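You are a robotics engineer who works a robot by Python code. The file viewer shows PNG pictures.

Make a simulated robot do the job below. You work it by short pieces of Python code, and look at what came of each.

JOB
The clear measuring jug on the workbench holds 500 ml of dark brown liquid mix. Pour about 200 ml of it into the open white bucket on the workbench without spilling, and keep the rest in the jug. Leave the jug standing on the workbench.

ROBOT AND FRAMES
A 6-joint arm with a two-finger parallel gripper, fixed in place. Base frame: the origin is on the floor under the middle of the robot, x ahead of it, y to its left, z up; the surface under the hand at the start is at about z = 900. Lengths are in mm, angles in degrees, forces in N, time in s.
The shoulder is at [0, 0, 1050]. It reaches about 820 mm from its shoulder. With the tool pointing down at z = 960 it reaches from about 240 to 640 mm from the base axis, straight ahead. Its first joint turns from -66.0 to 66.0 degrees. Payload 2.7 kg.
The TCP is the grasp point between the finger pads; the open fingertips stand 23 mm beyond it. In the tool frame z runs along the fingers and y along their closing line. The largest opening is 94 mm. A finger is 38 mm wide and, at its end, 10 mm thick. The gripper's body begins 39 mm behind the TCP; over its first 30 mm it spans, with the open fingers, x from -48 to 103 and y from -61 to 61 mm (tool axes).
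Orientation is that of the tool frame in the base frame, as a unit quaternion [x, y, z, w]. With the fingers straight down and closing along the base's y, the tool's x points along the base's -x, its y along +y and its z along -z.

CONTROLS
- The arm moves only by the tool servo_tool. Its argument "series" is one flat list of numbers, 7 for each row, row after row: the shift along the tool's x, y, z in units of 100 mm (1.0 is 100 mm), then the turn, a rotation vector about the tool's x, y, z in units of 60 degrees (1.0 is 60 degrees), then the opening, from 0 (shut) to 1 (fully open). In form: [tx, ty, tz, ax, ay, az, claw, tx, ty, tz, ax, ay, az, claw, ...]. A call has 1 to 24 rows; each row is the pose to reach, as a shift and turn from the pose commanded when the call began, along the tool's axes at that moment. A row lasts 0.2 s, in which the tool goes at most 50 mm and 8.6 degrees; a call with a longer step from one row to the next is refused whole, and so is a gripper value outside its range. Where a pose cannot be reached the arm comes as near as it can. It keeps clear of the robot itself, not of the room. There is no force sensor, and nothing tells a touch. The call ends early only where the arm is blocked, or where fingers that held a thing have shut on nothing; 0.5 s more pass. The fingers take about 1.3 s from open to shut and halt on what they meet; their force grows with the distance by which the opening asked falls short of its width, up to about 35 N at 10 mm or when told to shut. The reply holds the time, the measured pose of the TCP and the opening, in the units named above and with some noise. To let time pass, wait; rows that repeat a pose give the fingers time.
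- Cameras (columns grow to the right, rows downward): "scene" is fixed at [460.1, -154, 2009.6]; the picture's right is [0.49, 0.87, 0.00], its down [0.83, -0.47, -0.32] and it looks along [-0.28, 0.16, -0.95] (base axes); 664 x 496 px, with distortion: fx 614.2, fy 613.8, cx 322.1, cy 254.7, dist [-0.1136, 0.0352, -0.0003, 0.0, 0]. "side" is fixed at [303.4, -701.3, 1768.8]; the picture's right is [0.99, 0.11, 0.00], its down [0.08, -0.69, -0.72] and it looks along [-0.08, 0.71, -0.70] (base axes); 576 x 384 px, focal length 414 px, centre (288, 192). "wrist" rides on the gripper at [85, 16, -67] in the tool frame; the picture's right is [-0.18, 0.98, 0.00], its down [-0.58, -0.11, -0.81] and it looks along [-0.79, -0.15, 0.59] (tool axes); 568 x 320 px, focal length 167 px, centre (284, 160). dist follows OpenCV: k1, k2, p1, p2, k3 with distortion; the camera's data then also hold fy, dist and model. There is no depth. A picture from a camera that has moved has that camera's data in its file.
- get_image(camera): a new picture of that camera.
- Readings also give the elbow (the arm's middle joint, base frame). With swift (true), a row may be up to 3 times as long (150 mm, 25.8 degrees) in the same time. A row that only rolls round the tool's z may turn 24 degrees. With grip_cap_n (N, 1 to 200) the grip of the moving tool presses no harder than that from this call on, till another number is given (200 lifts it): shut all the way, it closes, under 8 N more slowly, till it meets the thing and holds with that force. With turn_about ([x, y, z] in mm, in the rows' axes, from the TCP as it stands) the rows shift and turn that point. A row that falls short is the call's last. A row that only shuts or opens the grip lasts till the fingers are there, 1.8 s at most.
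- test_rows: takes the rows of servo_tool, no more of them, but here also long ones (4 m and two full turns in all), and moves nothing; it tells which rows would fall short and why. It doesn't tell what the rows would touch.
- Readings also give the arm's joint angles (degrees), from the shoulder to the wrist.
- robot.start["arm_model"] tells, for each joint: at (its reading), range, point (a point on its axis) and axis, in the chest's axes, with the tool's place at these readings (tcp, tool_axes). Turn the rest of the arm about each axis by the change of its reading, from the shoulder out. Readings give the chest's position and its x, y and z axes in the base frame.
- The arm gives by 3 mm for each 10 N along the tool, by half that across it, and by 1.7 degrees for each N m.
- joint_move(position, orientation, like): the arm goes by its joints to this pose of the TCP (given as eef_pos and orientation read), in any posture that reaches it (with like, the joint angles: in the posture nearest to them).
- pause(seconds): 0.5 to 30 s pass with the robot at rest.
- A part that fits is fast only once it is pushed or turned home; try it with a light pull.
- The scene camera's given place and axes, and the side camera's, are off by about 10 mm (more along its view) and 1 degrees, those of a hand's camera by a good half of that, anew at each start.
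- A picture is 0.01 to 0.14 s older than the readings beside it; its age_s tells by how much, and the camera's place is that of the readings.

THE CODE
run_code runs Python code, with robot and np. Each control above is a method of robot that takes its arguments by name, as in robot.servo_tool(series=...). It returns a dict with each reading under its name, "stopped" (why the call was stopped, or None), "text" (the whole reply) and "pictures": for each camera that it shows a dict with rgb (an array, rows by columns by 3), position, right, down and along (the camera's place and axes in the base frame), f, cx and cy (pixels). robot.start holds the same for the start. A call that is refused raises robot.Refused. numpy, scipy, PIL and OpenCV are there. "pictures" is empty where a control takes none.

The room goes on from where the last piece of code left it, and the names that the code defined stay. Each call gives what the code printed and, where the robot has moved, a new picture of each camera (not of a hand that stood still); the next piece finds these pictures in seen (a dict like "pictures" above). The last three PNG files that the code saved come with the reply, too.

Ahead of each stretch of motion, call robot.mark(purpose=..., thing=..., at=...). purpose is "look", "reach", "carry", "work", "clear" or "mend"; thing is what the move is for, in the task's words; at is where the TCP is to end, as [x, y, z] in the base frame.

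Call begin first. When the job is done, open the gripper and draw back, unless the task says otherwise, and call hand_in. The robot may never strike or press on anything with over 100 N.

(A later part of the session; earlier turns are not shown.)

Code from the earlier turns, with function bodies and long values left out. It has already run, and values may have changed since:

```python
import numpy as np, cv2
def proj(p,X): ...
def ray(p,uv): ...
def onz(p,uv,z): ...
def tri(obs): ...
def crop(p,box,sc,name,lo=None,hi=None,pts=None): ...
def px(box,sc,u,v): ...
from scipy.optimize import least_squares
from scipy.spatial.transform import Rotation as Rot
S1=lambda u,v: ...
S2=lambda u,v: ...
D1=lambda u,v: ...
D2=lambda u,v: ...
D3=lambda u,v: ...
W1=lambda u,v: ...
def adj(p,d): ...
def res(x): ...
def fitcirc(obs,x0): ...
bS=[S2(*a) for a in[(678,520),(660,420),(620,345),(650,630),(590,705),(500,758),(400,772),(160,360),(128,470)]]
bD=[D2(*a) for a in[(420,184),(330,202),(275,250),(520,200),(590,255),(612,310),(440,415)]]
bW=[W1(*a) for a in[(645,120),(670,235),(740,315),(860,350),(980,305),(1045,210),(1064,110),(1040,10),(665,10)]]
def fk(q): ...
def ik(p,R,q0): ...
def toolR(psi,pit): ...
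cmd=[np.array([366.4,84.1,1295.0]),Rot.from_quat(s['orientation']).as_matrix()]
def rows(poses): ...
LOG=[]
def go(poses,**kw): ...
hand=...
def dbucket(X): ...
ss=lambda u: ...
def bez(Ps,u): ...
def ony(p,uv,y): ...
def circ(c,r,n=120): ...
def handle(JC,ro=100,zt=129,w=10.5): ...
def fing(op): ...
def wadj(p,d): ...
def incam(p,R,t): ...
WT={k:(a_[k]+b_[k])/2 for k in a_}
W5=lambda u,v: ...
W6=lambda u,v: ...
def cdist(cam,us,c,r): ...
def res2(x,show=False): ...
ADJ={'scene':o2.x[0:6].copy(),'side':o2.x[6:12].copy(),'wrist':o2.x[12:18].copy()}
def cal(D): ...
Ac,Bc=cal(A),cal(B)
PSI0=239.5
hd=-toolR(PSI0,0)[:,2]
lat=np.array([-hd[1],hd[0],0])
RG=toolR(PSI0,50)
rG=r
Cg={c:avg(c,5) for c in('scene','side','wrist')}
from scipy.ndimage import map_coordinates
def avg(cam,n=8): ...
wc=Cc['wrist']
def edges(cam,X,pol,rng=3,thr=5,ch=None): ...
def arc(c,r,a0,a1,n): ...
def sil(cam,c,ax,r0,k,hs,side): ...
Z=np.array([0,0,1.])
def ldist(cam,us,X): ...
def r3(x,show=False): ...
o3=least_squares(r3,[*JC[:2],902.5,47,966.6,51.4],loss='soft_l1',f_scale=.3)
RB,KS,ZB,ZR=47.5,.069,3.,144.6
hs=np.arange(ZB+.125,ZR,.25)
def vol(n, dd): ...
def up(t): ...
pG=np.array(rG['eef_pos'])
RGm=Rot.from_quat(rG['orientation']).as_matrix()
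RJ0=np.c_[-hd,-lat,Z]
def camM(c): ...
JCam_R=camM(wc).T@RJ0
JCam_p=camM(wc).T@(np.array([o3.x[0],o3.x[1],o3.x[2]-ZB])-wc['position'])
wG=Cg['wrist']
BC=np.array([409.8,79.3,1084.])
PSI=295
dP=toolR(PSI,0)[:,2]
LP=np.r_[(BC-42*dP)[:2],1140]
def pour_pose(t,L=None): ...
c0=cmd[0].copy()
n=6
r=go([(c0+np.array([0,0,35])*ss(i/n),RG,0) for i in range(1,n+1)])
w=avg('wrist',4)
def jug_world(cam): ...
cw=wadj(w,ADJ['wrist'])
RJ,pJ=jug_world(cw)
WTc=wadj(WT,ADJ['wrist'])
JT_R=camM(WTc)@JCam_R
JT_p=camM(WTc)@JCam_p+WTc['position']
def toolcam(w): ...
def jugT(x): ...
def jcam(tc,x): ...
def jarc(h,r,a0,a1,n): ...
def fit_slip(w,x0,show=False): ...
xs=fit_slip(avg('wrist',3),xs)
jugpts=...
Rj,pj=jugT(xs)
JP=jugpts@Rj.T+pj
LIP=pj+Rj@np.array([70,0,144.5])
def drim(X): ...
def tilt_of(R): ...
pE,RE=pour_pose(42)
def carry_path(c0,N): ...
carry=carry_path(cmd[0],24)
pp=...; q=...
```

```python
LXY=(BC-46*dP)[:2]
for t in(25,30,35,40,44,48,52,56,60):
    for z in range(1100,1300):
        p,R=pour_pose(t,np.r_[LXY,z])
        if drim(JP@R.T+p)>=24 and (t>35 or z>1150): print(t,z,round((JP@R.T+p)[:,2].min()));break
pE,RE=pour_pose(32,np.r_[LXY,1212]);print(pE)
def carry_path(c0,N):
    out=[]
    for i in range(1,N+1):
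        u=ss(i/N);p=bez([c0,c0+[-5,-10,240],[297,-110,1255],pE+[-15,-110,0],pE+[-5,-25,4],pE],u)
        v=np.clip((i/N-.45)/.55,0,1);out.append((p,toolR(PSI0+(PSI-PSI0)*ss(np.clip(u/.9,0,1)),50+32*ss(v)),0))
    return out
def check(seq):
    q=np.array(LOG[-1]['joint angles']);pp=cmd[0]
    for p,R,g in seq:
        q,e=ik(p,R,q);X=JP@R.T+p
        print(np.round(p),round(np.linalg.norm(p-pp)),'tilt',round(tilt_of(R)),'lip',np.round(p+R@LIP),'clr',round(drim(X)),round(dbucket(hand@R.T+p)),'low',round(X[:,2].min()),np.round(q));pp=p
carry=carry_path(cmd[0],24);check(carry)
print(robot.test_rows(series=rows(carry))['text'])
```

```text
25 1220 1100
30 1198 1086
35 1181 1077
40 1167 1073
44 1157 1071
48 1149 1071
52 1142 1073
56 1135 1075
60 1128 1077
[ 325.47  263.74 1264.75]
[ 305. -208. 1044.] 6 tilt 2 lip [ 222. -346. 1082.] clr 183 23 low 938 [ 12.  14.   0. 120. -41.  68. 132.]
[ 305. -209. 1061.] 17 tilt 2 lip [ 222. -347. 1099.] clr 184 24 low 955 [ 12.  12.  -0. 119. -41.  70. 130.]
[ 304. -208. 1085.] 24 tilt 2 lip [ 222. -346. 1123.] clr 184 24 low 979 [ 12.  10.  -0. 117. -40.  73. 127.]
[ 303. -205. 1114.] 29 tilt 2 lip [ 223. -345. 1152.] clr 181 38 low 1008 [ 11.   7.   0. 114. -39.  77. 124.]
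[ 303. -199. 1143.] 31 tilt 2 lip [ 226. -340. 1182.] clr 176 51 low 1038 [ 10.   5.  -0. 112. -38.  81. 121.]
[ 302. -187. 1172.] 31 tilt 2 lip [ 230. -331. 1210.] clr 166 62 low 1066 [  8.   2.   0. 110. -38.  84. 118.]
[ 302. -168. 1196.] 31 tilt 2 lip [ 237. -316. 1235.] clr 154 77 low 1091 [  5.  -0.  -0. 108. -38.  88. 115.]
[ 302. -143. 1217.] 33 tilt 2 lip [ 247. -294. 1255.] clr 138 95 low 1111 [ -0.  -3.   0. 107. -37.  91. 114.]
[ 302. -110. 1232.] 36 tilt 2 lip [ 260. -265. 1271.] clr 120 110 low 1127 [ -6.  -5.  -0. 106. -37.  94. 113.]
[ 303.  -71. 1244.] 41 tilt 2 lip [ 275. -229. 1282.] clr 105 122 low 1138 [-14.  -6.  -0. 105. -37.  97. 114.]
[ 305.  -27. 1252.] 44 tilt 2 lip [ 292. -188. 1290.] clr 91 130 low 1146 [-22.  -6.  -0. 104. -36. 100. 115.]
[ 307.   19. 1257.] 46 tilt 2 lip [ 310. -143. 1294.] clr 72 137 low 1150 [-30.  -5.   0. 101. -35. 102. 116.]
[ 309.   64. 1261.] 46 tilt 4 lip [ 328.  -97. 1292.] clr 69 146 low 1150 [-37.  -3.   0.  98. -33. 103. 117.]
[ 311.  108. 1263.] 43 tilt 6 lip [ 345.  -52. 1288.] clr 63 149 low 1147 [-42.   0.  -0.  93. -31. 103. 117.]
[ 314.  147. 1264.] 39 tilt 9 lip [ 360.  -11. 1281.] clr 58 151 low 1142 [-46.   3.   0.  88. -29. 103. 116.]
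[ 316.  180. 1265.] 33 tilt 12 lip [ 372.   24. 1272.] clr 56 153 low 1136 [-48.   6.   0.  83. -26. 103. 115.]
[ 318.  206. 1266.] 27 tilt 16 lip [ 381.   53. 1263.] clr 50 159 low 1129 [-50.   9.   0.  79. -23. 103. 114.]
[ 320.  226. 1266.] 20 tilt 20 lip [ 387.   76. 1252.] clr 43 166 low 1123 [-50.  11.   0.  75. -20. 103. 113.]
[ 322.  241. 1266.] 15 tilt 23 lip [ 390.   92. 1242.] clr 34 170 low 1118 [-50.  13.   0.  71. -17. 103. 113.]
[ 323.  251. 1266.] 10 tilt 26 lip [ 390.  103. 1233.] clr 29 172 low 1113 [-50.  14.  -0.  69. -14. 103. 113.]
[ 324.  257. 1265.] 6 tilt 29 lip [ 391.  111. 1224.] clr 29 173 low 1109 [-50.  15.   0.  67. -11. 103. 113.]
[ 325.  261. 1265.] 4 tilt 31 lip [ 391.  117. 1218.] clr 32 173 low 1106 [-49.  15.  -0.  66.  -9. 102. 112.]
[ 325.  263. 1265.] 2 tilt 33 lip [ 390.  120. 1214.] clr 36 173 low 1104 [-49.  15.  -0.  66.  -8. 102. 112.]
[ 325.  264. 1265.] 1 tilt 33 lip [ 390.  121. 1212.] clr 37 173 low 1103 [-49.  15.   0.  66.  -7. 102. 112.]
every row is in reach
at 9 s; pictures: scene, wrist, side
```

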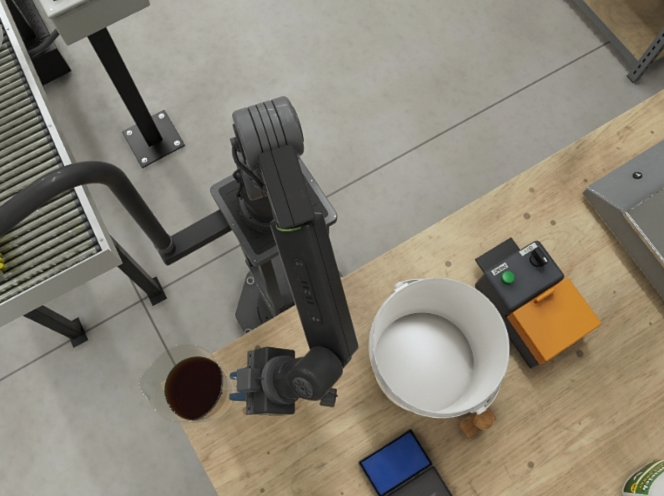

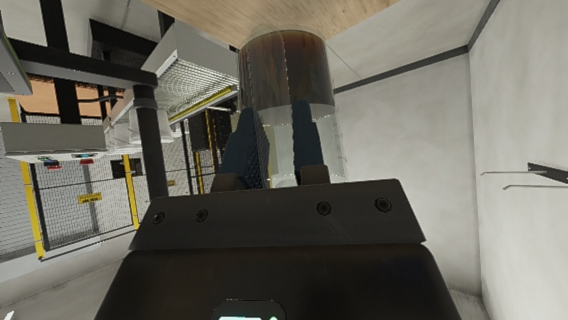

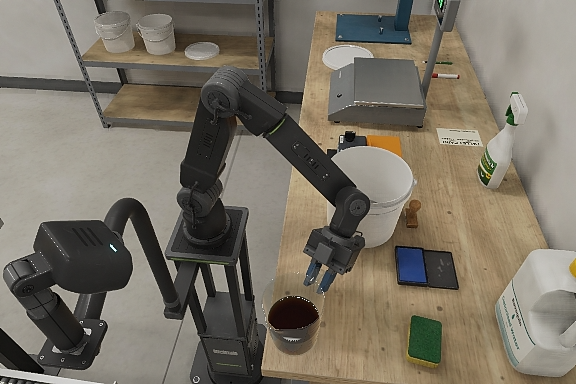

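```python
robot.mark(purpose='carry',thing='measuring jug',at=[float(v) for v in pE])
r=go(carry)
from scipy.optimize import brentq
def level(n,V): return brentq(lambda d:vol(n,d)-V,-60,150)
def surf(n,d,N=180):
    a=np.linspace(0,2*np.pi,N,endpoint=False);m=n[0]*np.cos(a)+n[1]*np.sin(a);h=(d-m*(RB-KS*ZB))/(n[2]+m*KS);rr=RB+KS*(h-ZB)
    X=np.c_[rr*np.cos(a),rr*np.sin(a),h];lo=h<ZB
    X[lo,2]=ZB;X[lo,0]=(d-n[2]*ZB-n[1]*X[lo,1])/n[0];return X
def look(r,Vs=(500,),n=3):
    global xs,Dn,nJ,jc
    Dn={c:avg(c,n) for c in('wrist','scene','side')};xs=fit_slip(Dn['wrist'],xs)
    Rm=Rot.from_quat(r['orientation']).as_matrix();pm=np.array(r['eef_pos']);R,p=jugT(xs);RW,pW=Rm@R,Rm@p+pm;nJ=RW[2]
    print('tilt',np.degrees(np.arccos(nJ[2])),nJ,'lip',pW+RW@[70,0,144.5])
    cols=[(0,255,0),(255,255,0),(255,0,255)];pts=[(circ((0,0,ZB),47.3,60),(0,255,255)),(circ((0,0,144.8),58.8,60),(255,0,0))]+[(surf(nJ,level(nJ,V),90),c) for V,c in zip(Vs,cols)]
    jc=jcam(toolcam(Dn['wrist']),xs);crop(jc,(200,0,380,190),6,'a.png',10,200,pts=pts)
    pw=[(X@RW.T+pW,c) for X,c in pts];Dc=cal(Dn)
    crop(Dc['scene'],(350,200,570,430),5,'b.png',pts=pw);crop(Dc['side'],(305,60,425,230),6,'c.png',pts=pw)
look(r)
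```

```text
t 14.4 stopped None pos [325.8, 263.4, 1264.3] err [ 0.33 -0.34 -0.45] rot err(tool) [-0.03  0.27 -0.04] open 21.9 [-48.5, 15.4, 0.0, 65.5, -7.2, 102.1, 112.0]
slip [-0.45  2.86  0.3  -0.02  0.   -0.1 ] 28 14 0.3236638616649509
tilt 35.024552995483084 [-0.57  0.01  0.82] lip [ 390.8   122.41 1207.27]
at 14 s; pictures: scene, wrist, side, a.png, b.png, c.png
```

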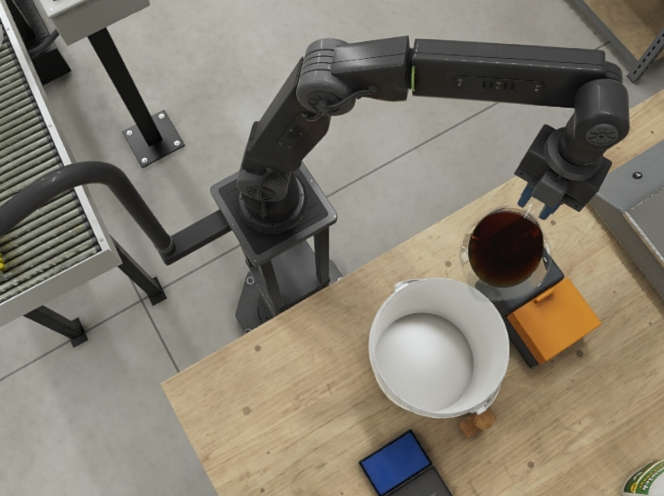

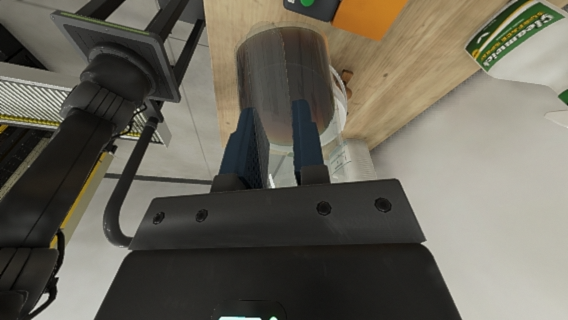

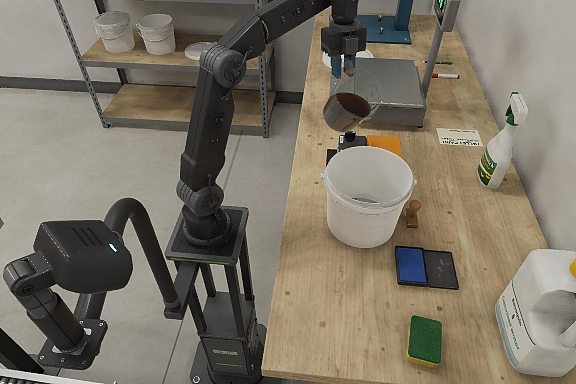

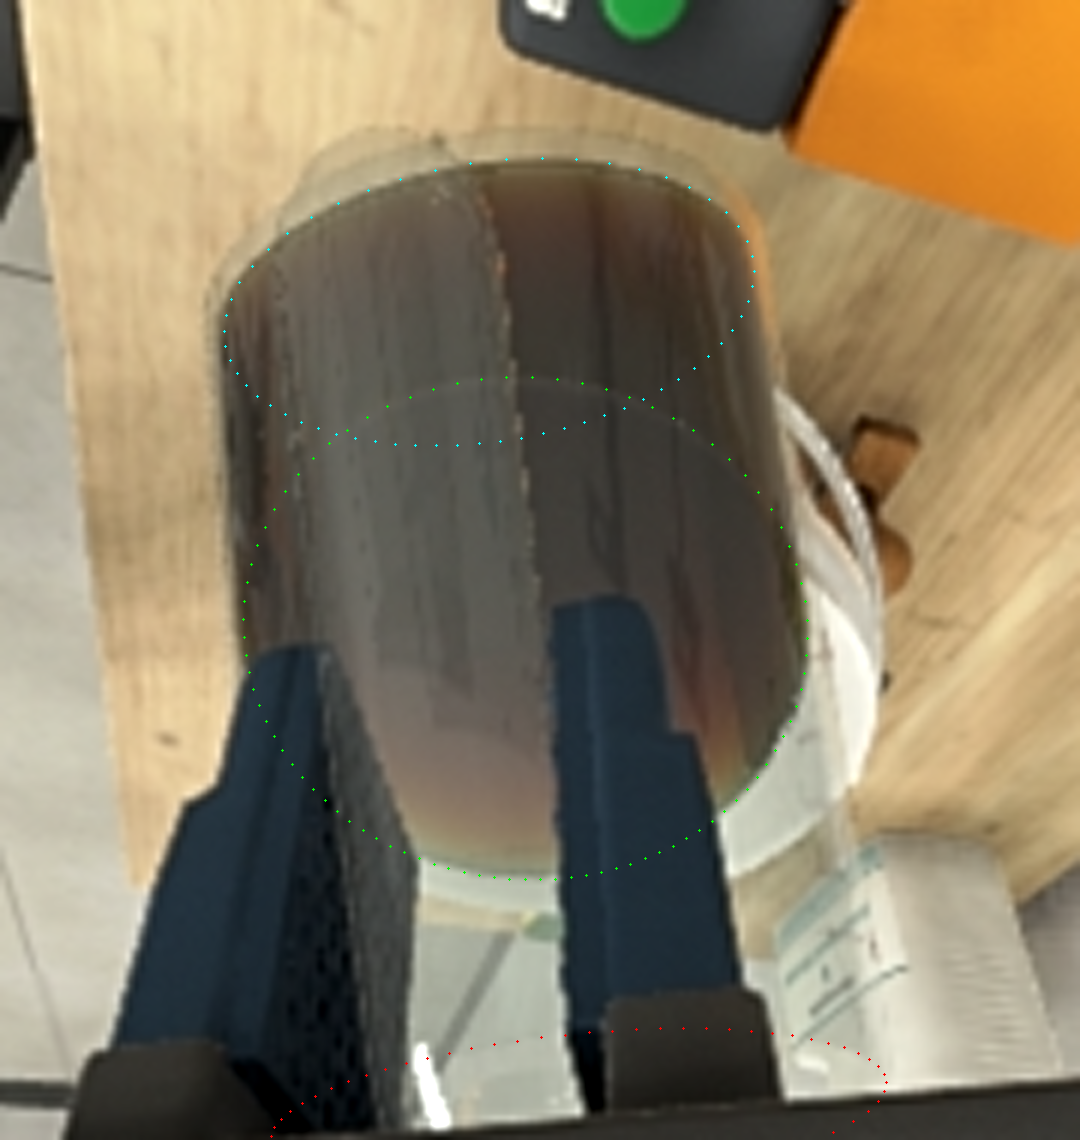

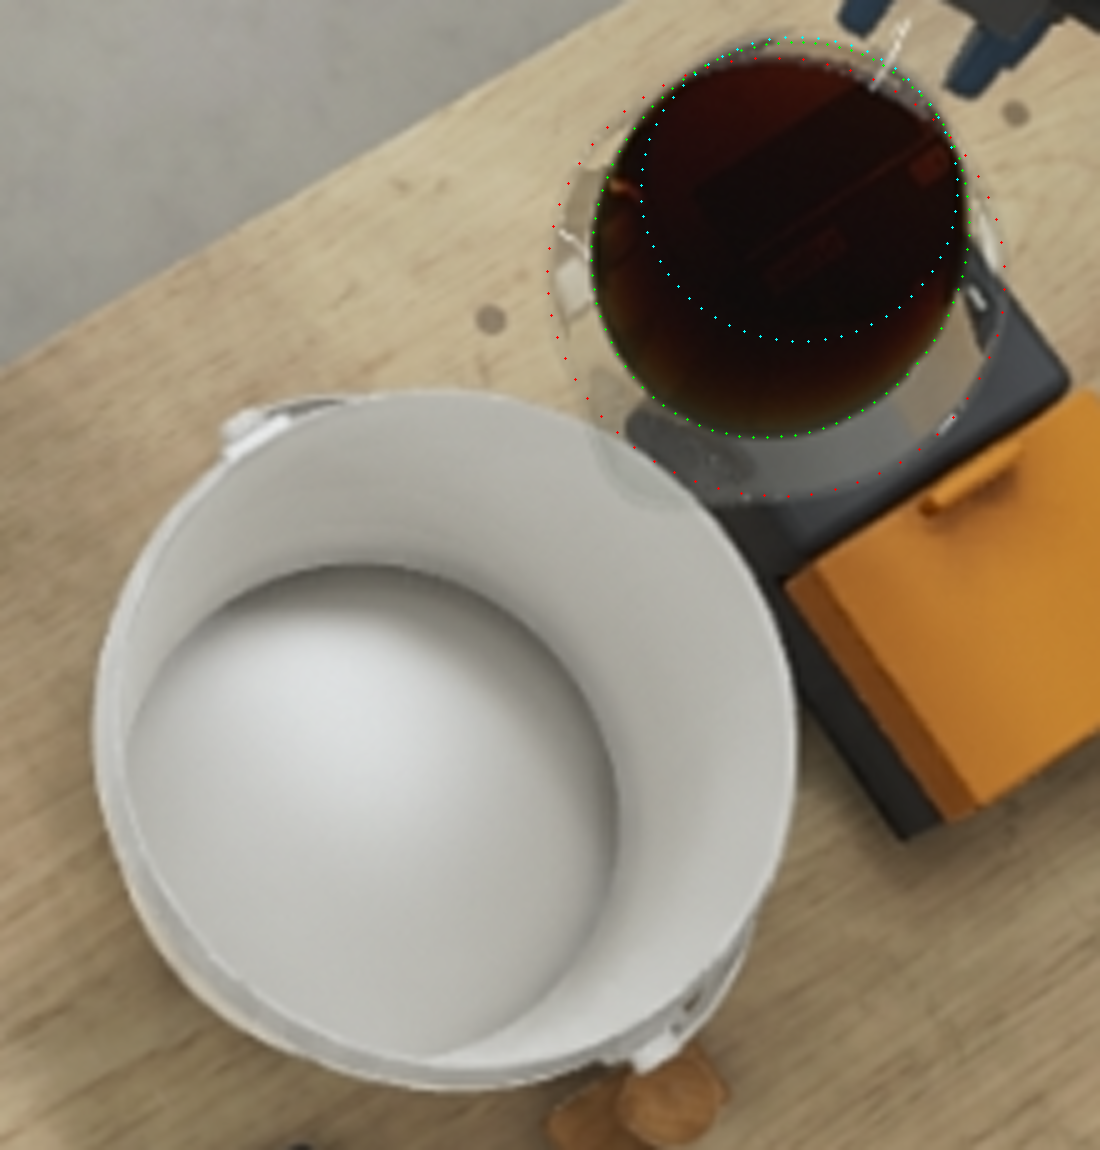

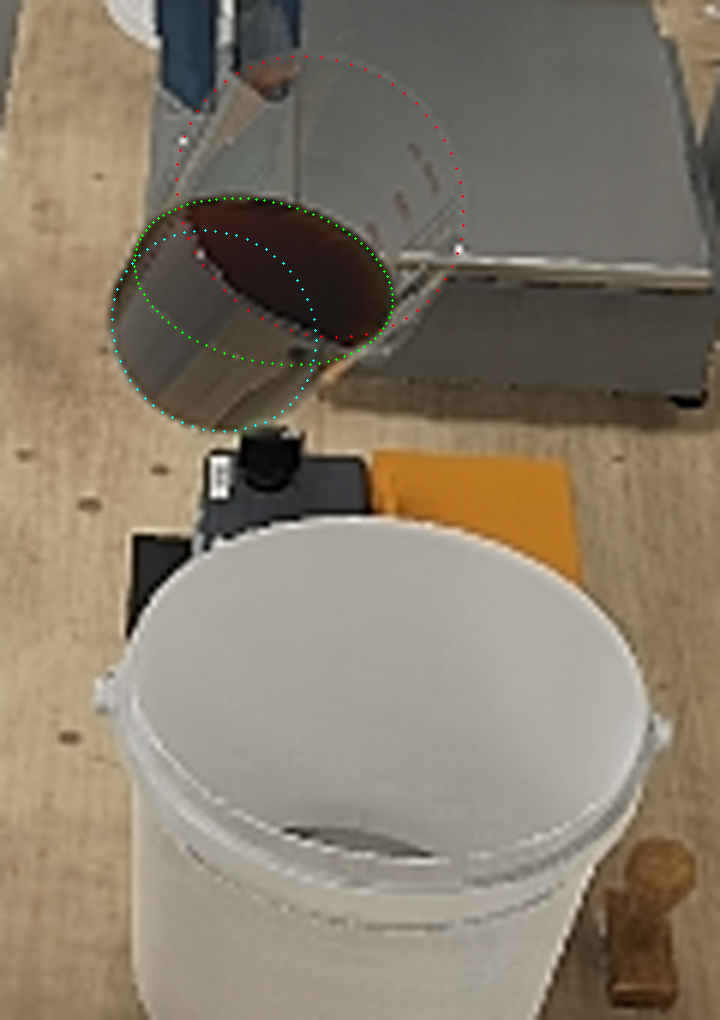

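```python
from scipy.interpolate import PchipInterpolator
Rj,pj=jugT(xs);JP=jugpts@Rj.T+pj;LIP=pj+Rj@np.array([70,0,144.5])
L0=cmd[0]+cmd[1]@LIP;LXY=(BC-42*dP)[:2]
ft=PchipInterpolator([-1,0,5,10,22,24,25],[32,32,39,45,51.6,52,52]);fz=PchipInterpolator([32,39,45,52,56,60],[L0[2],1174,1153,1139,1133,1128])
def pp_(t):
    k=ss(np.clip((t-32)/13,0,1));return (*pour_pose(float(t),np.r_[L0[:2]*(1-k)+LXY*k,fz(t)]),0)
seq=[pp_(ft(i)) for i in range(1,25)]
print([round(drim(JP@R.T+p)) for p,R,g in seq+[pp_(56),pp_(60)]])
assert min(drim(JP@R.T+p) for p,R,g in seq)>16
robot.mark(purpose='work',thing='pour liquid mix from the measuring jug into the white bucket',at=[float(v) for v in pp_(55)[0]])
r=go(seq)
look(r,(450,400,350),n=1)
```

```text
[38, 37, 34, 31, 29, 27, 25, 24, 23, 22, 22, 22, 22, 22, 22, 22, 22, 22, 22, 22, 22, 22, 22, 22, 23, 24]
t 19.7 stopped None pos [339.3, 233.7, 1244.9] err [ 0.14  0.99 -0.19] rot err(tool) [ 0.12 -0.09 -0.19] open 21.9 [-36.3, 11.0, 0.0, 72.4, 11.7, 94.3, 102.3]
slip [-0.43  3.38  0.3  -0.02  0.   -0.12] 27 13 0.6770678302173572
tilt 55.1751962389312 [-0.82  0.01  0.57] lip [ 392.14  119.19 1137.89]
at 20 s; pictures: scene, wrist, side, a.png, b.png, c.png
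```

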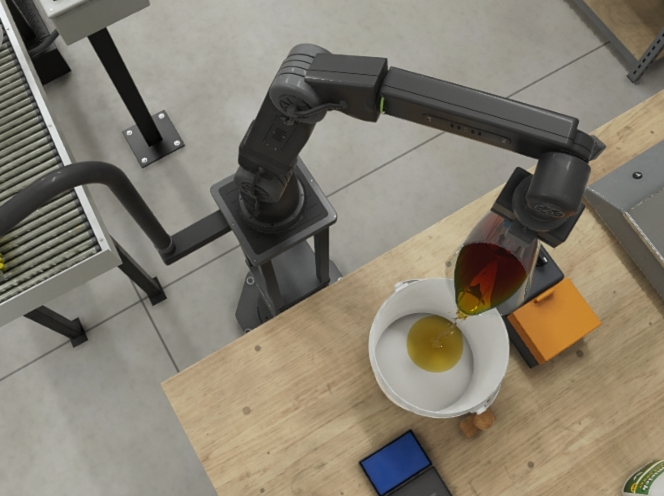

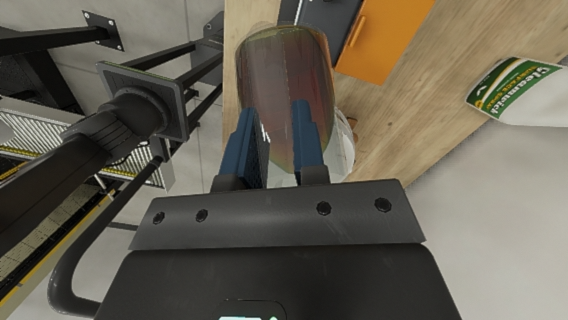

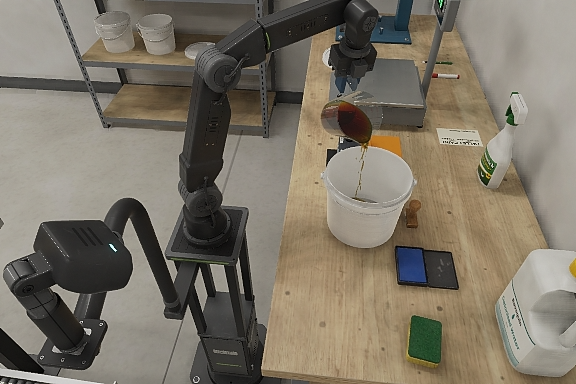

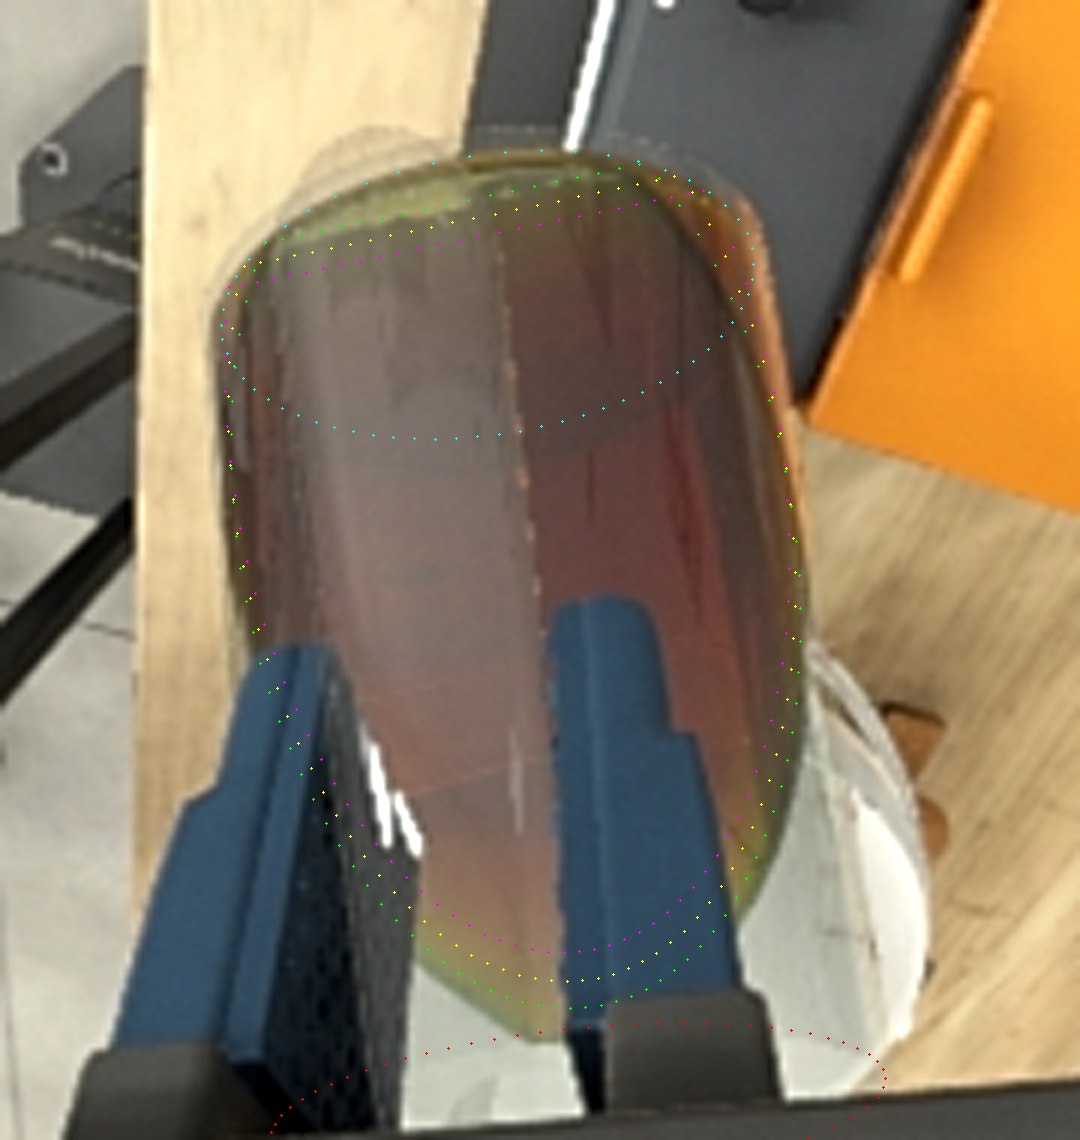

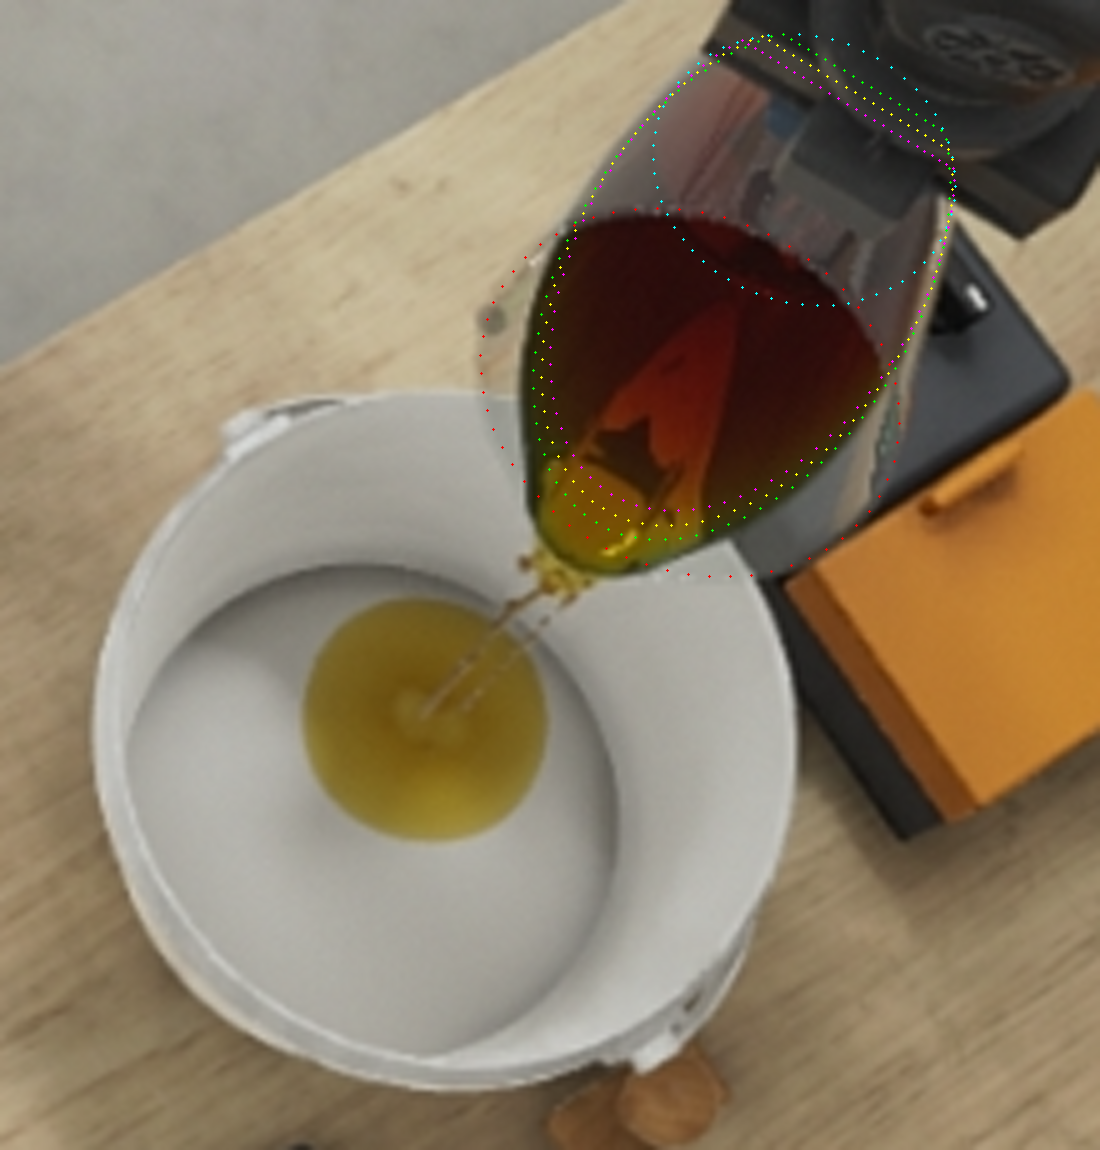

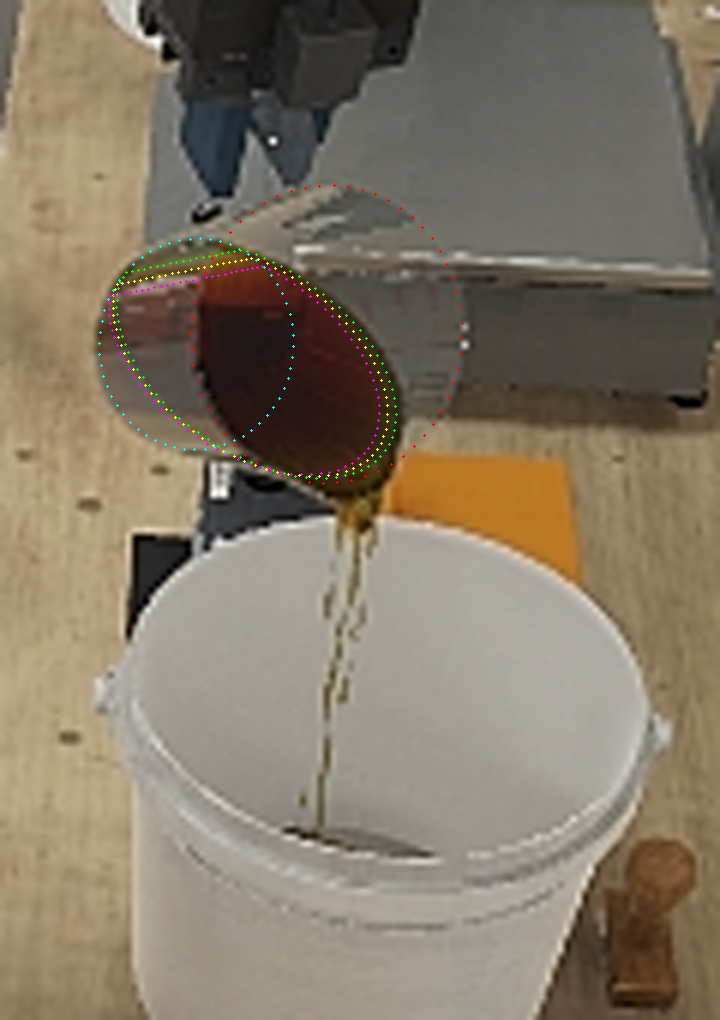

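```python
def pdist(Q,us):
    Q2=np.roll(Q,-1,0);M=(Q+Q2)/2;i=np.argmin(((M[None]-us[:,None])**2).sum(2),1);t=Q2[i]-Q[i];t/=np.linalg.norm(t,axis=1)[:,None]+1e-9;e=us-Q[i];return t[:,0]*e[:,1]-t[:,1]*e[:,0]
from scipy.ndimage import spline_filter
def out_edges(cam,X,idx,rng=4,thr=6):
    g=cam.setdefault('g',spline_filter(cam['rgbf'][...,1:].mean(2),3)) if 'g' not in cam else cam['g'];Q=proj(cam,X);T=np.roll(Q,-1,0)-np.roll(Q,1,0);T/=np.linalg.norm(T,axis=1)[:,None]+1e-9;c=Q.mean(0);t=np.arange(-rng,rng+.01,.1);out=[]
    for i in idx:
        n_=np.array([-T[i,1],T[i,0]]);n_*=np.sign(n_@(Q[i]-c));v=map_coordinates(g,[Q[i,1]+t*n_[1],Q[i,0]+t*n_[0]],order=3,prefilter=False);d=np.gradient(v,t);j=np.argmax(d)
        if d[j]>thr and 0<j<len(t)-1: out.append(Q[i]+t[j]*n_)
    return np.array(out)
def estV(cam,n,V0,idx,shift):
    d=level(n,V0)
    for rng in(6,3):
        e=out_edges(cam,surf(n,d),idx,rng)
        if len(e)<4: return None
        f=lambda x:np.r_[pdist(proj(cam,surf(n,x[0])+[0,x[1],0]),e),x[1]/shift]
        q=least_squares(f,[d,0],loss='soft_l1',f_scale=.3);d=q.x[0]
    return round(vol(n,d)),round(q.x[1],1),len(e),round(float(np.std(q.fun[:-1])),2)
def est(D,xs,V0,R_=None,p_=None):
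    R_=cmd[1] if R_ is None else R_;p_=cmd[0] if p_ is None else p_
    R,p=jugT(xs);RW,pW=R_@R,R_@p+p_;n=RW[2];out={}
    if 'scene' in D:
        c=adj(D['scene'],ADJ['scene']);q=incam(c,RW,pW);q.update(rgbf=c['rgbf'],dist=c['dist'],fy=c['fy']);out['scene']=estV(q,n,V0,list(range(18,42))+list(range(-42,-18)),5)
    if 'wrist' in D: out['wrist']=estV(jcam(toolcam(D['wrist']),xs),n,V0,list(range(26,42)),.01)
    return out
D1_=Dn;print('before',est(D1_,xs,470))
Dn={c:avg(c,1) for c in('wrist','scene','side')};print('now',est(Dn,xs,440))
print(robot.get_image(camera='scene')['text'])
look(r,(450,400,350),n=1)
```

```text
before {'scene': (515, np.float64(-0.5), 48, 0.3), 'wrist': (514, np.float64(0.0), 16, 0.35)}
now {'scene': (482, np.float64(-0.6), 48, 0.31), 'wrist': (479, np.float64(0.0), 16, 0.26)}
taken
slip [-0.41  3.36  0.22 -0.01  0.02 -0.12] 26 14 0.7458110164075306
tilt 55.15449259262945 [-0.82  0.01  0.57] lip [ 392.32  119.24 1137.94]
at 25 s; pictures: a.png, b.png, c.png
```

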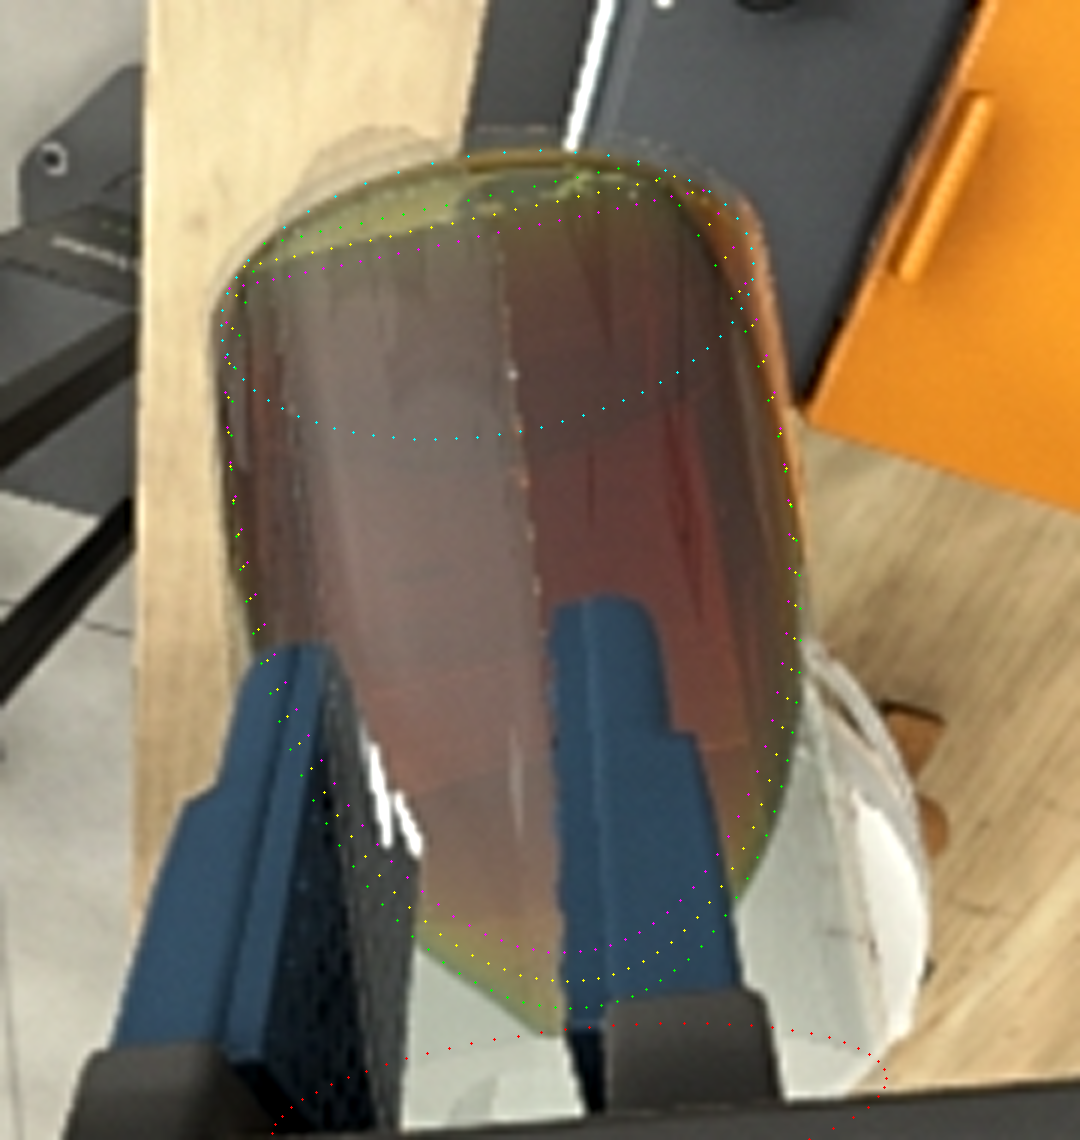

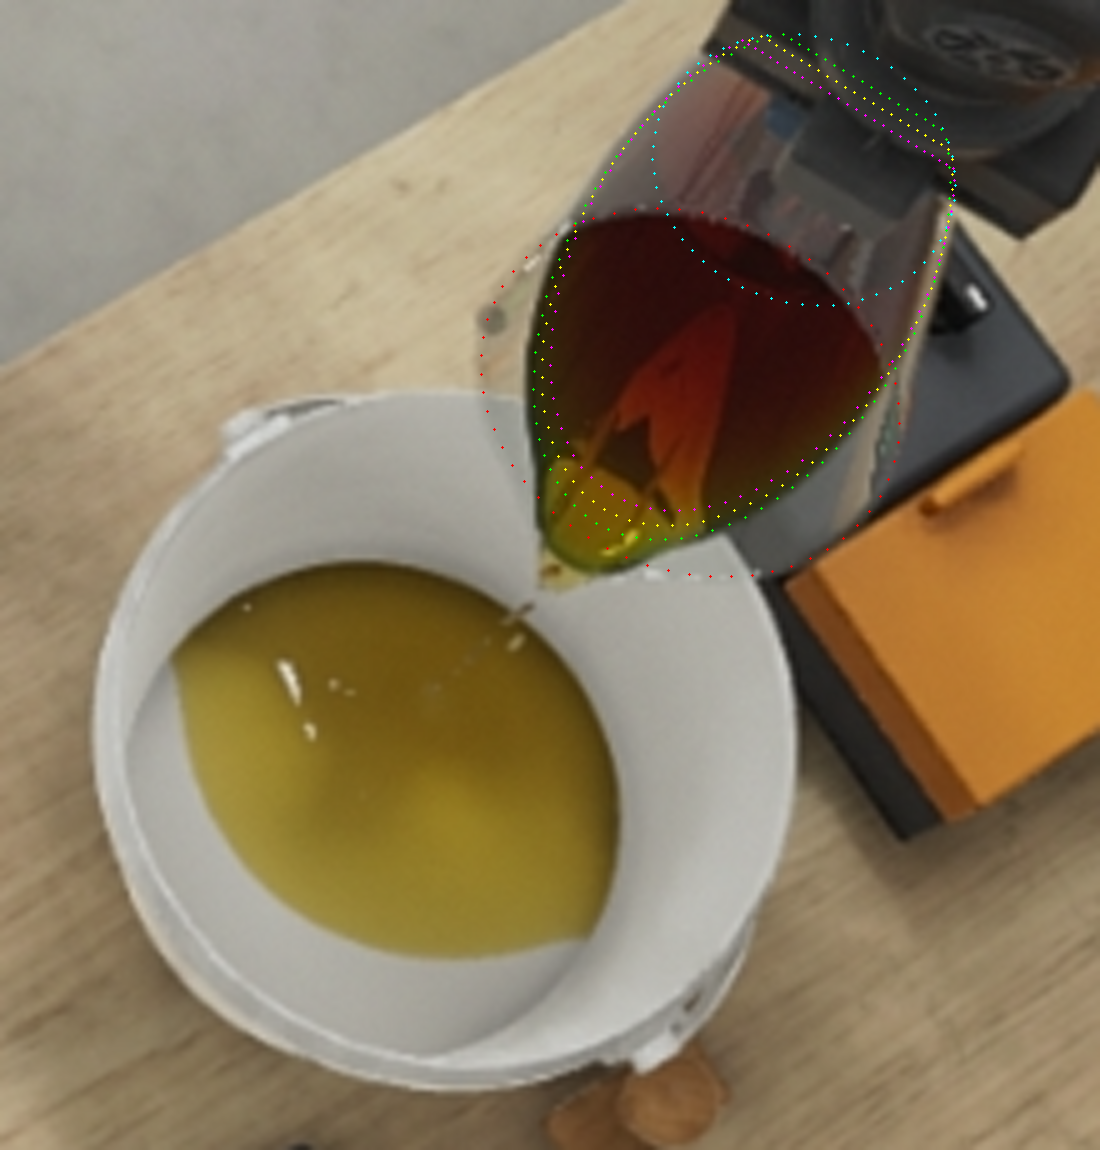

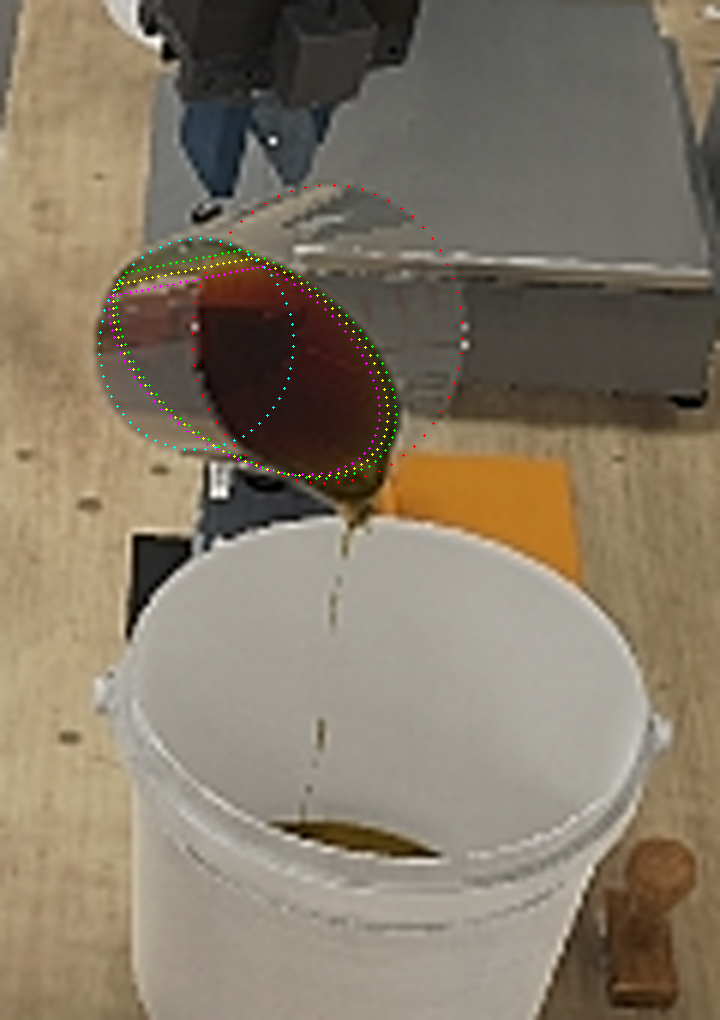

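```python
fz=PchipInterpolator([32,39,45,52,56,60,64],[L0[2],1174,1153,1139,1133,1128,1124])
tc_=58.2;n=10
r=go([pp_(52+(tc_-52)*ss(i/n)) for i in range(1,n+1)])
V=390;HIST=[];t0=r['t'];tn=t0
for k in range(24):
    D={'scene':avg('scene',1)};e=est(D,xs,V)['scene'];HIST.append((tn,D));print(tn,e)
    if e is None: break
    V=e[0]
    if V<=342: break
    tn=robot.pause(seconds=0.5)['t']
    if tn-t0>9: break
if e is None or V<=346:
    n=15
    r=go([pp_(tc_+(32-tc_)*ss((i+1)/(n+1))) for i in range(1,n+1)])
    look(r,(330,300,270),n=3)
else:
    look(r,(380,340,300),n=1)
```

```text
t 30.7 stopped None pos [344.2, 222.6, 1250.7] err [-0.12  0.95  1.4 ] rot err(tool) [ 0.02 -0.19 -0.06] open 21.9 [-31.9, 10.8, 0.0, 71.8, 18.0, 95.1, 98.7]
30.7 (413, np.float64(-0.6), 48, 0.38)
31.7 (392, np.float64(-0.7), 48, 0.35)
32.3 (381, np.float64(-0.7), 48, 0.35)
32.9 (374, np.float64(-0.7), 48, 0.46)
33.4 (366, np.float64(-0.7), 48, 0.59)
34.0 (361, np.float64(-0.7), 48, 0.46)
34.5 (357, np.float64(-0.7), 48, 0.45)
35.1 (354, np.float64(-0.7), 48, 0.43)
35.6 (350, np.float64(-0.7), 48, 0.44)
36.1 (348, np.float64(-0.7), 48, 0.35)
36.8 (347, np.float64(-0.7), 48, 0.59)
37.3 (343, np.float64(-0.6), 48, 0.69)
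37.9 (343, np.float64(-0.6), 48, 0.68)
38.4 (340, np.float64(-0.7), 48, 0.75)
t 41.9 stopped None pos [325.5, 264.5, 1264.7] err [ 0.03  0.76 -0.05] rot err(tool) [-0.06  0.01  0.03] open 21.9 [-48.7, 15.3, 0.0, 65.6, -7.4, 102.0, 112.3]
slip [-0.63  3.41  0.76  0.03 -0.02 -0.06] 28 14 0.43570071460685017
tilt 35.32363793977686 [-0.58  0.01  0.82] lip [ 389.36  123.35 1206.82]
at 42 s; pictures: scene, wrist, side, a.png, b.png, c.png
```

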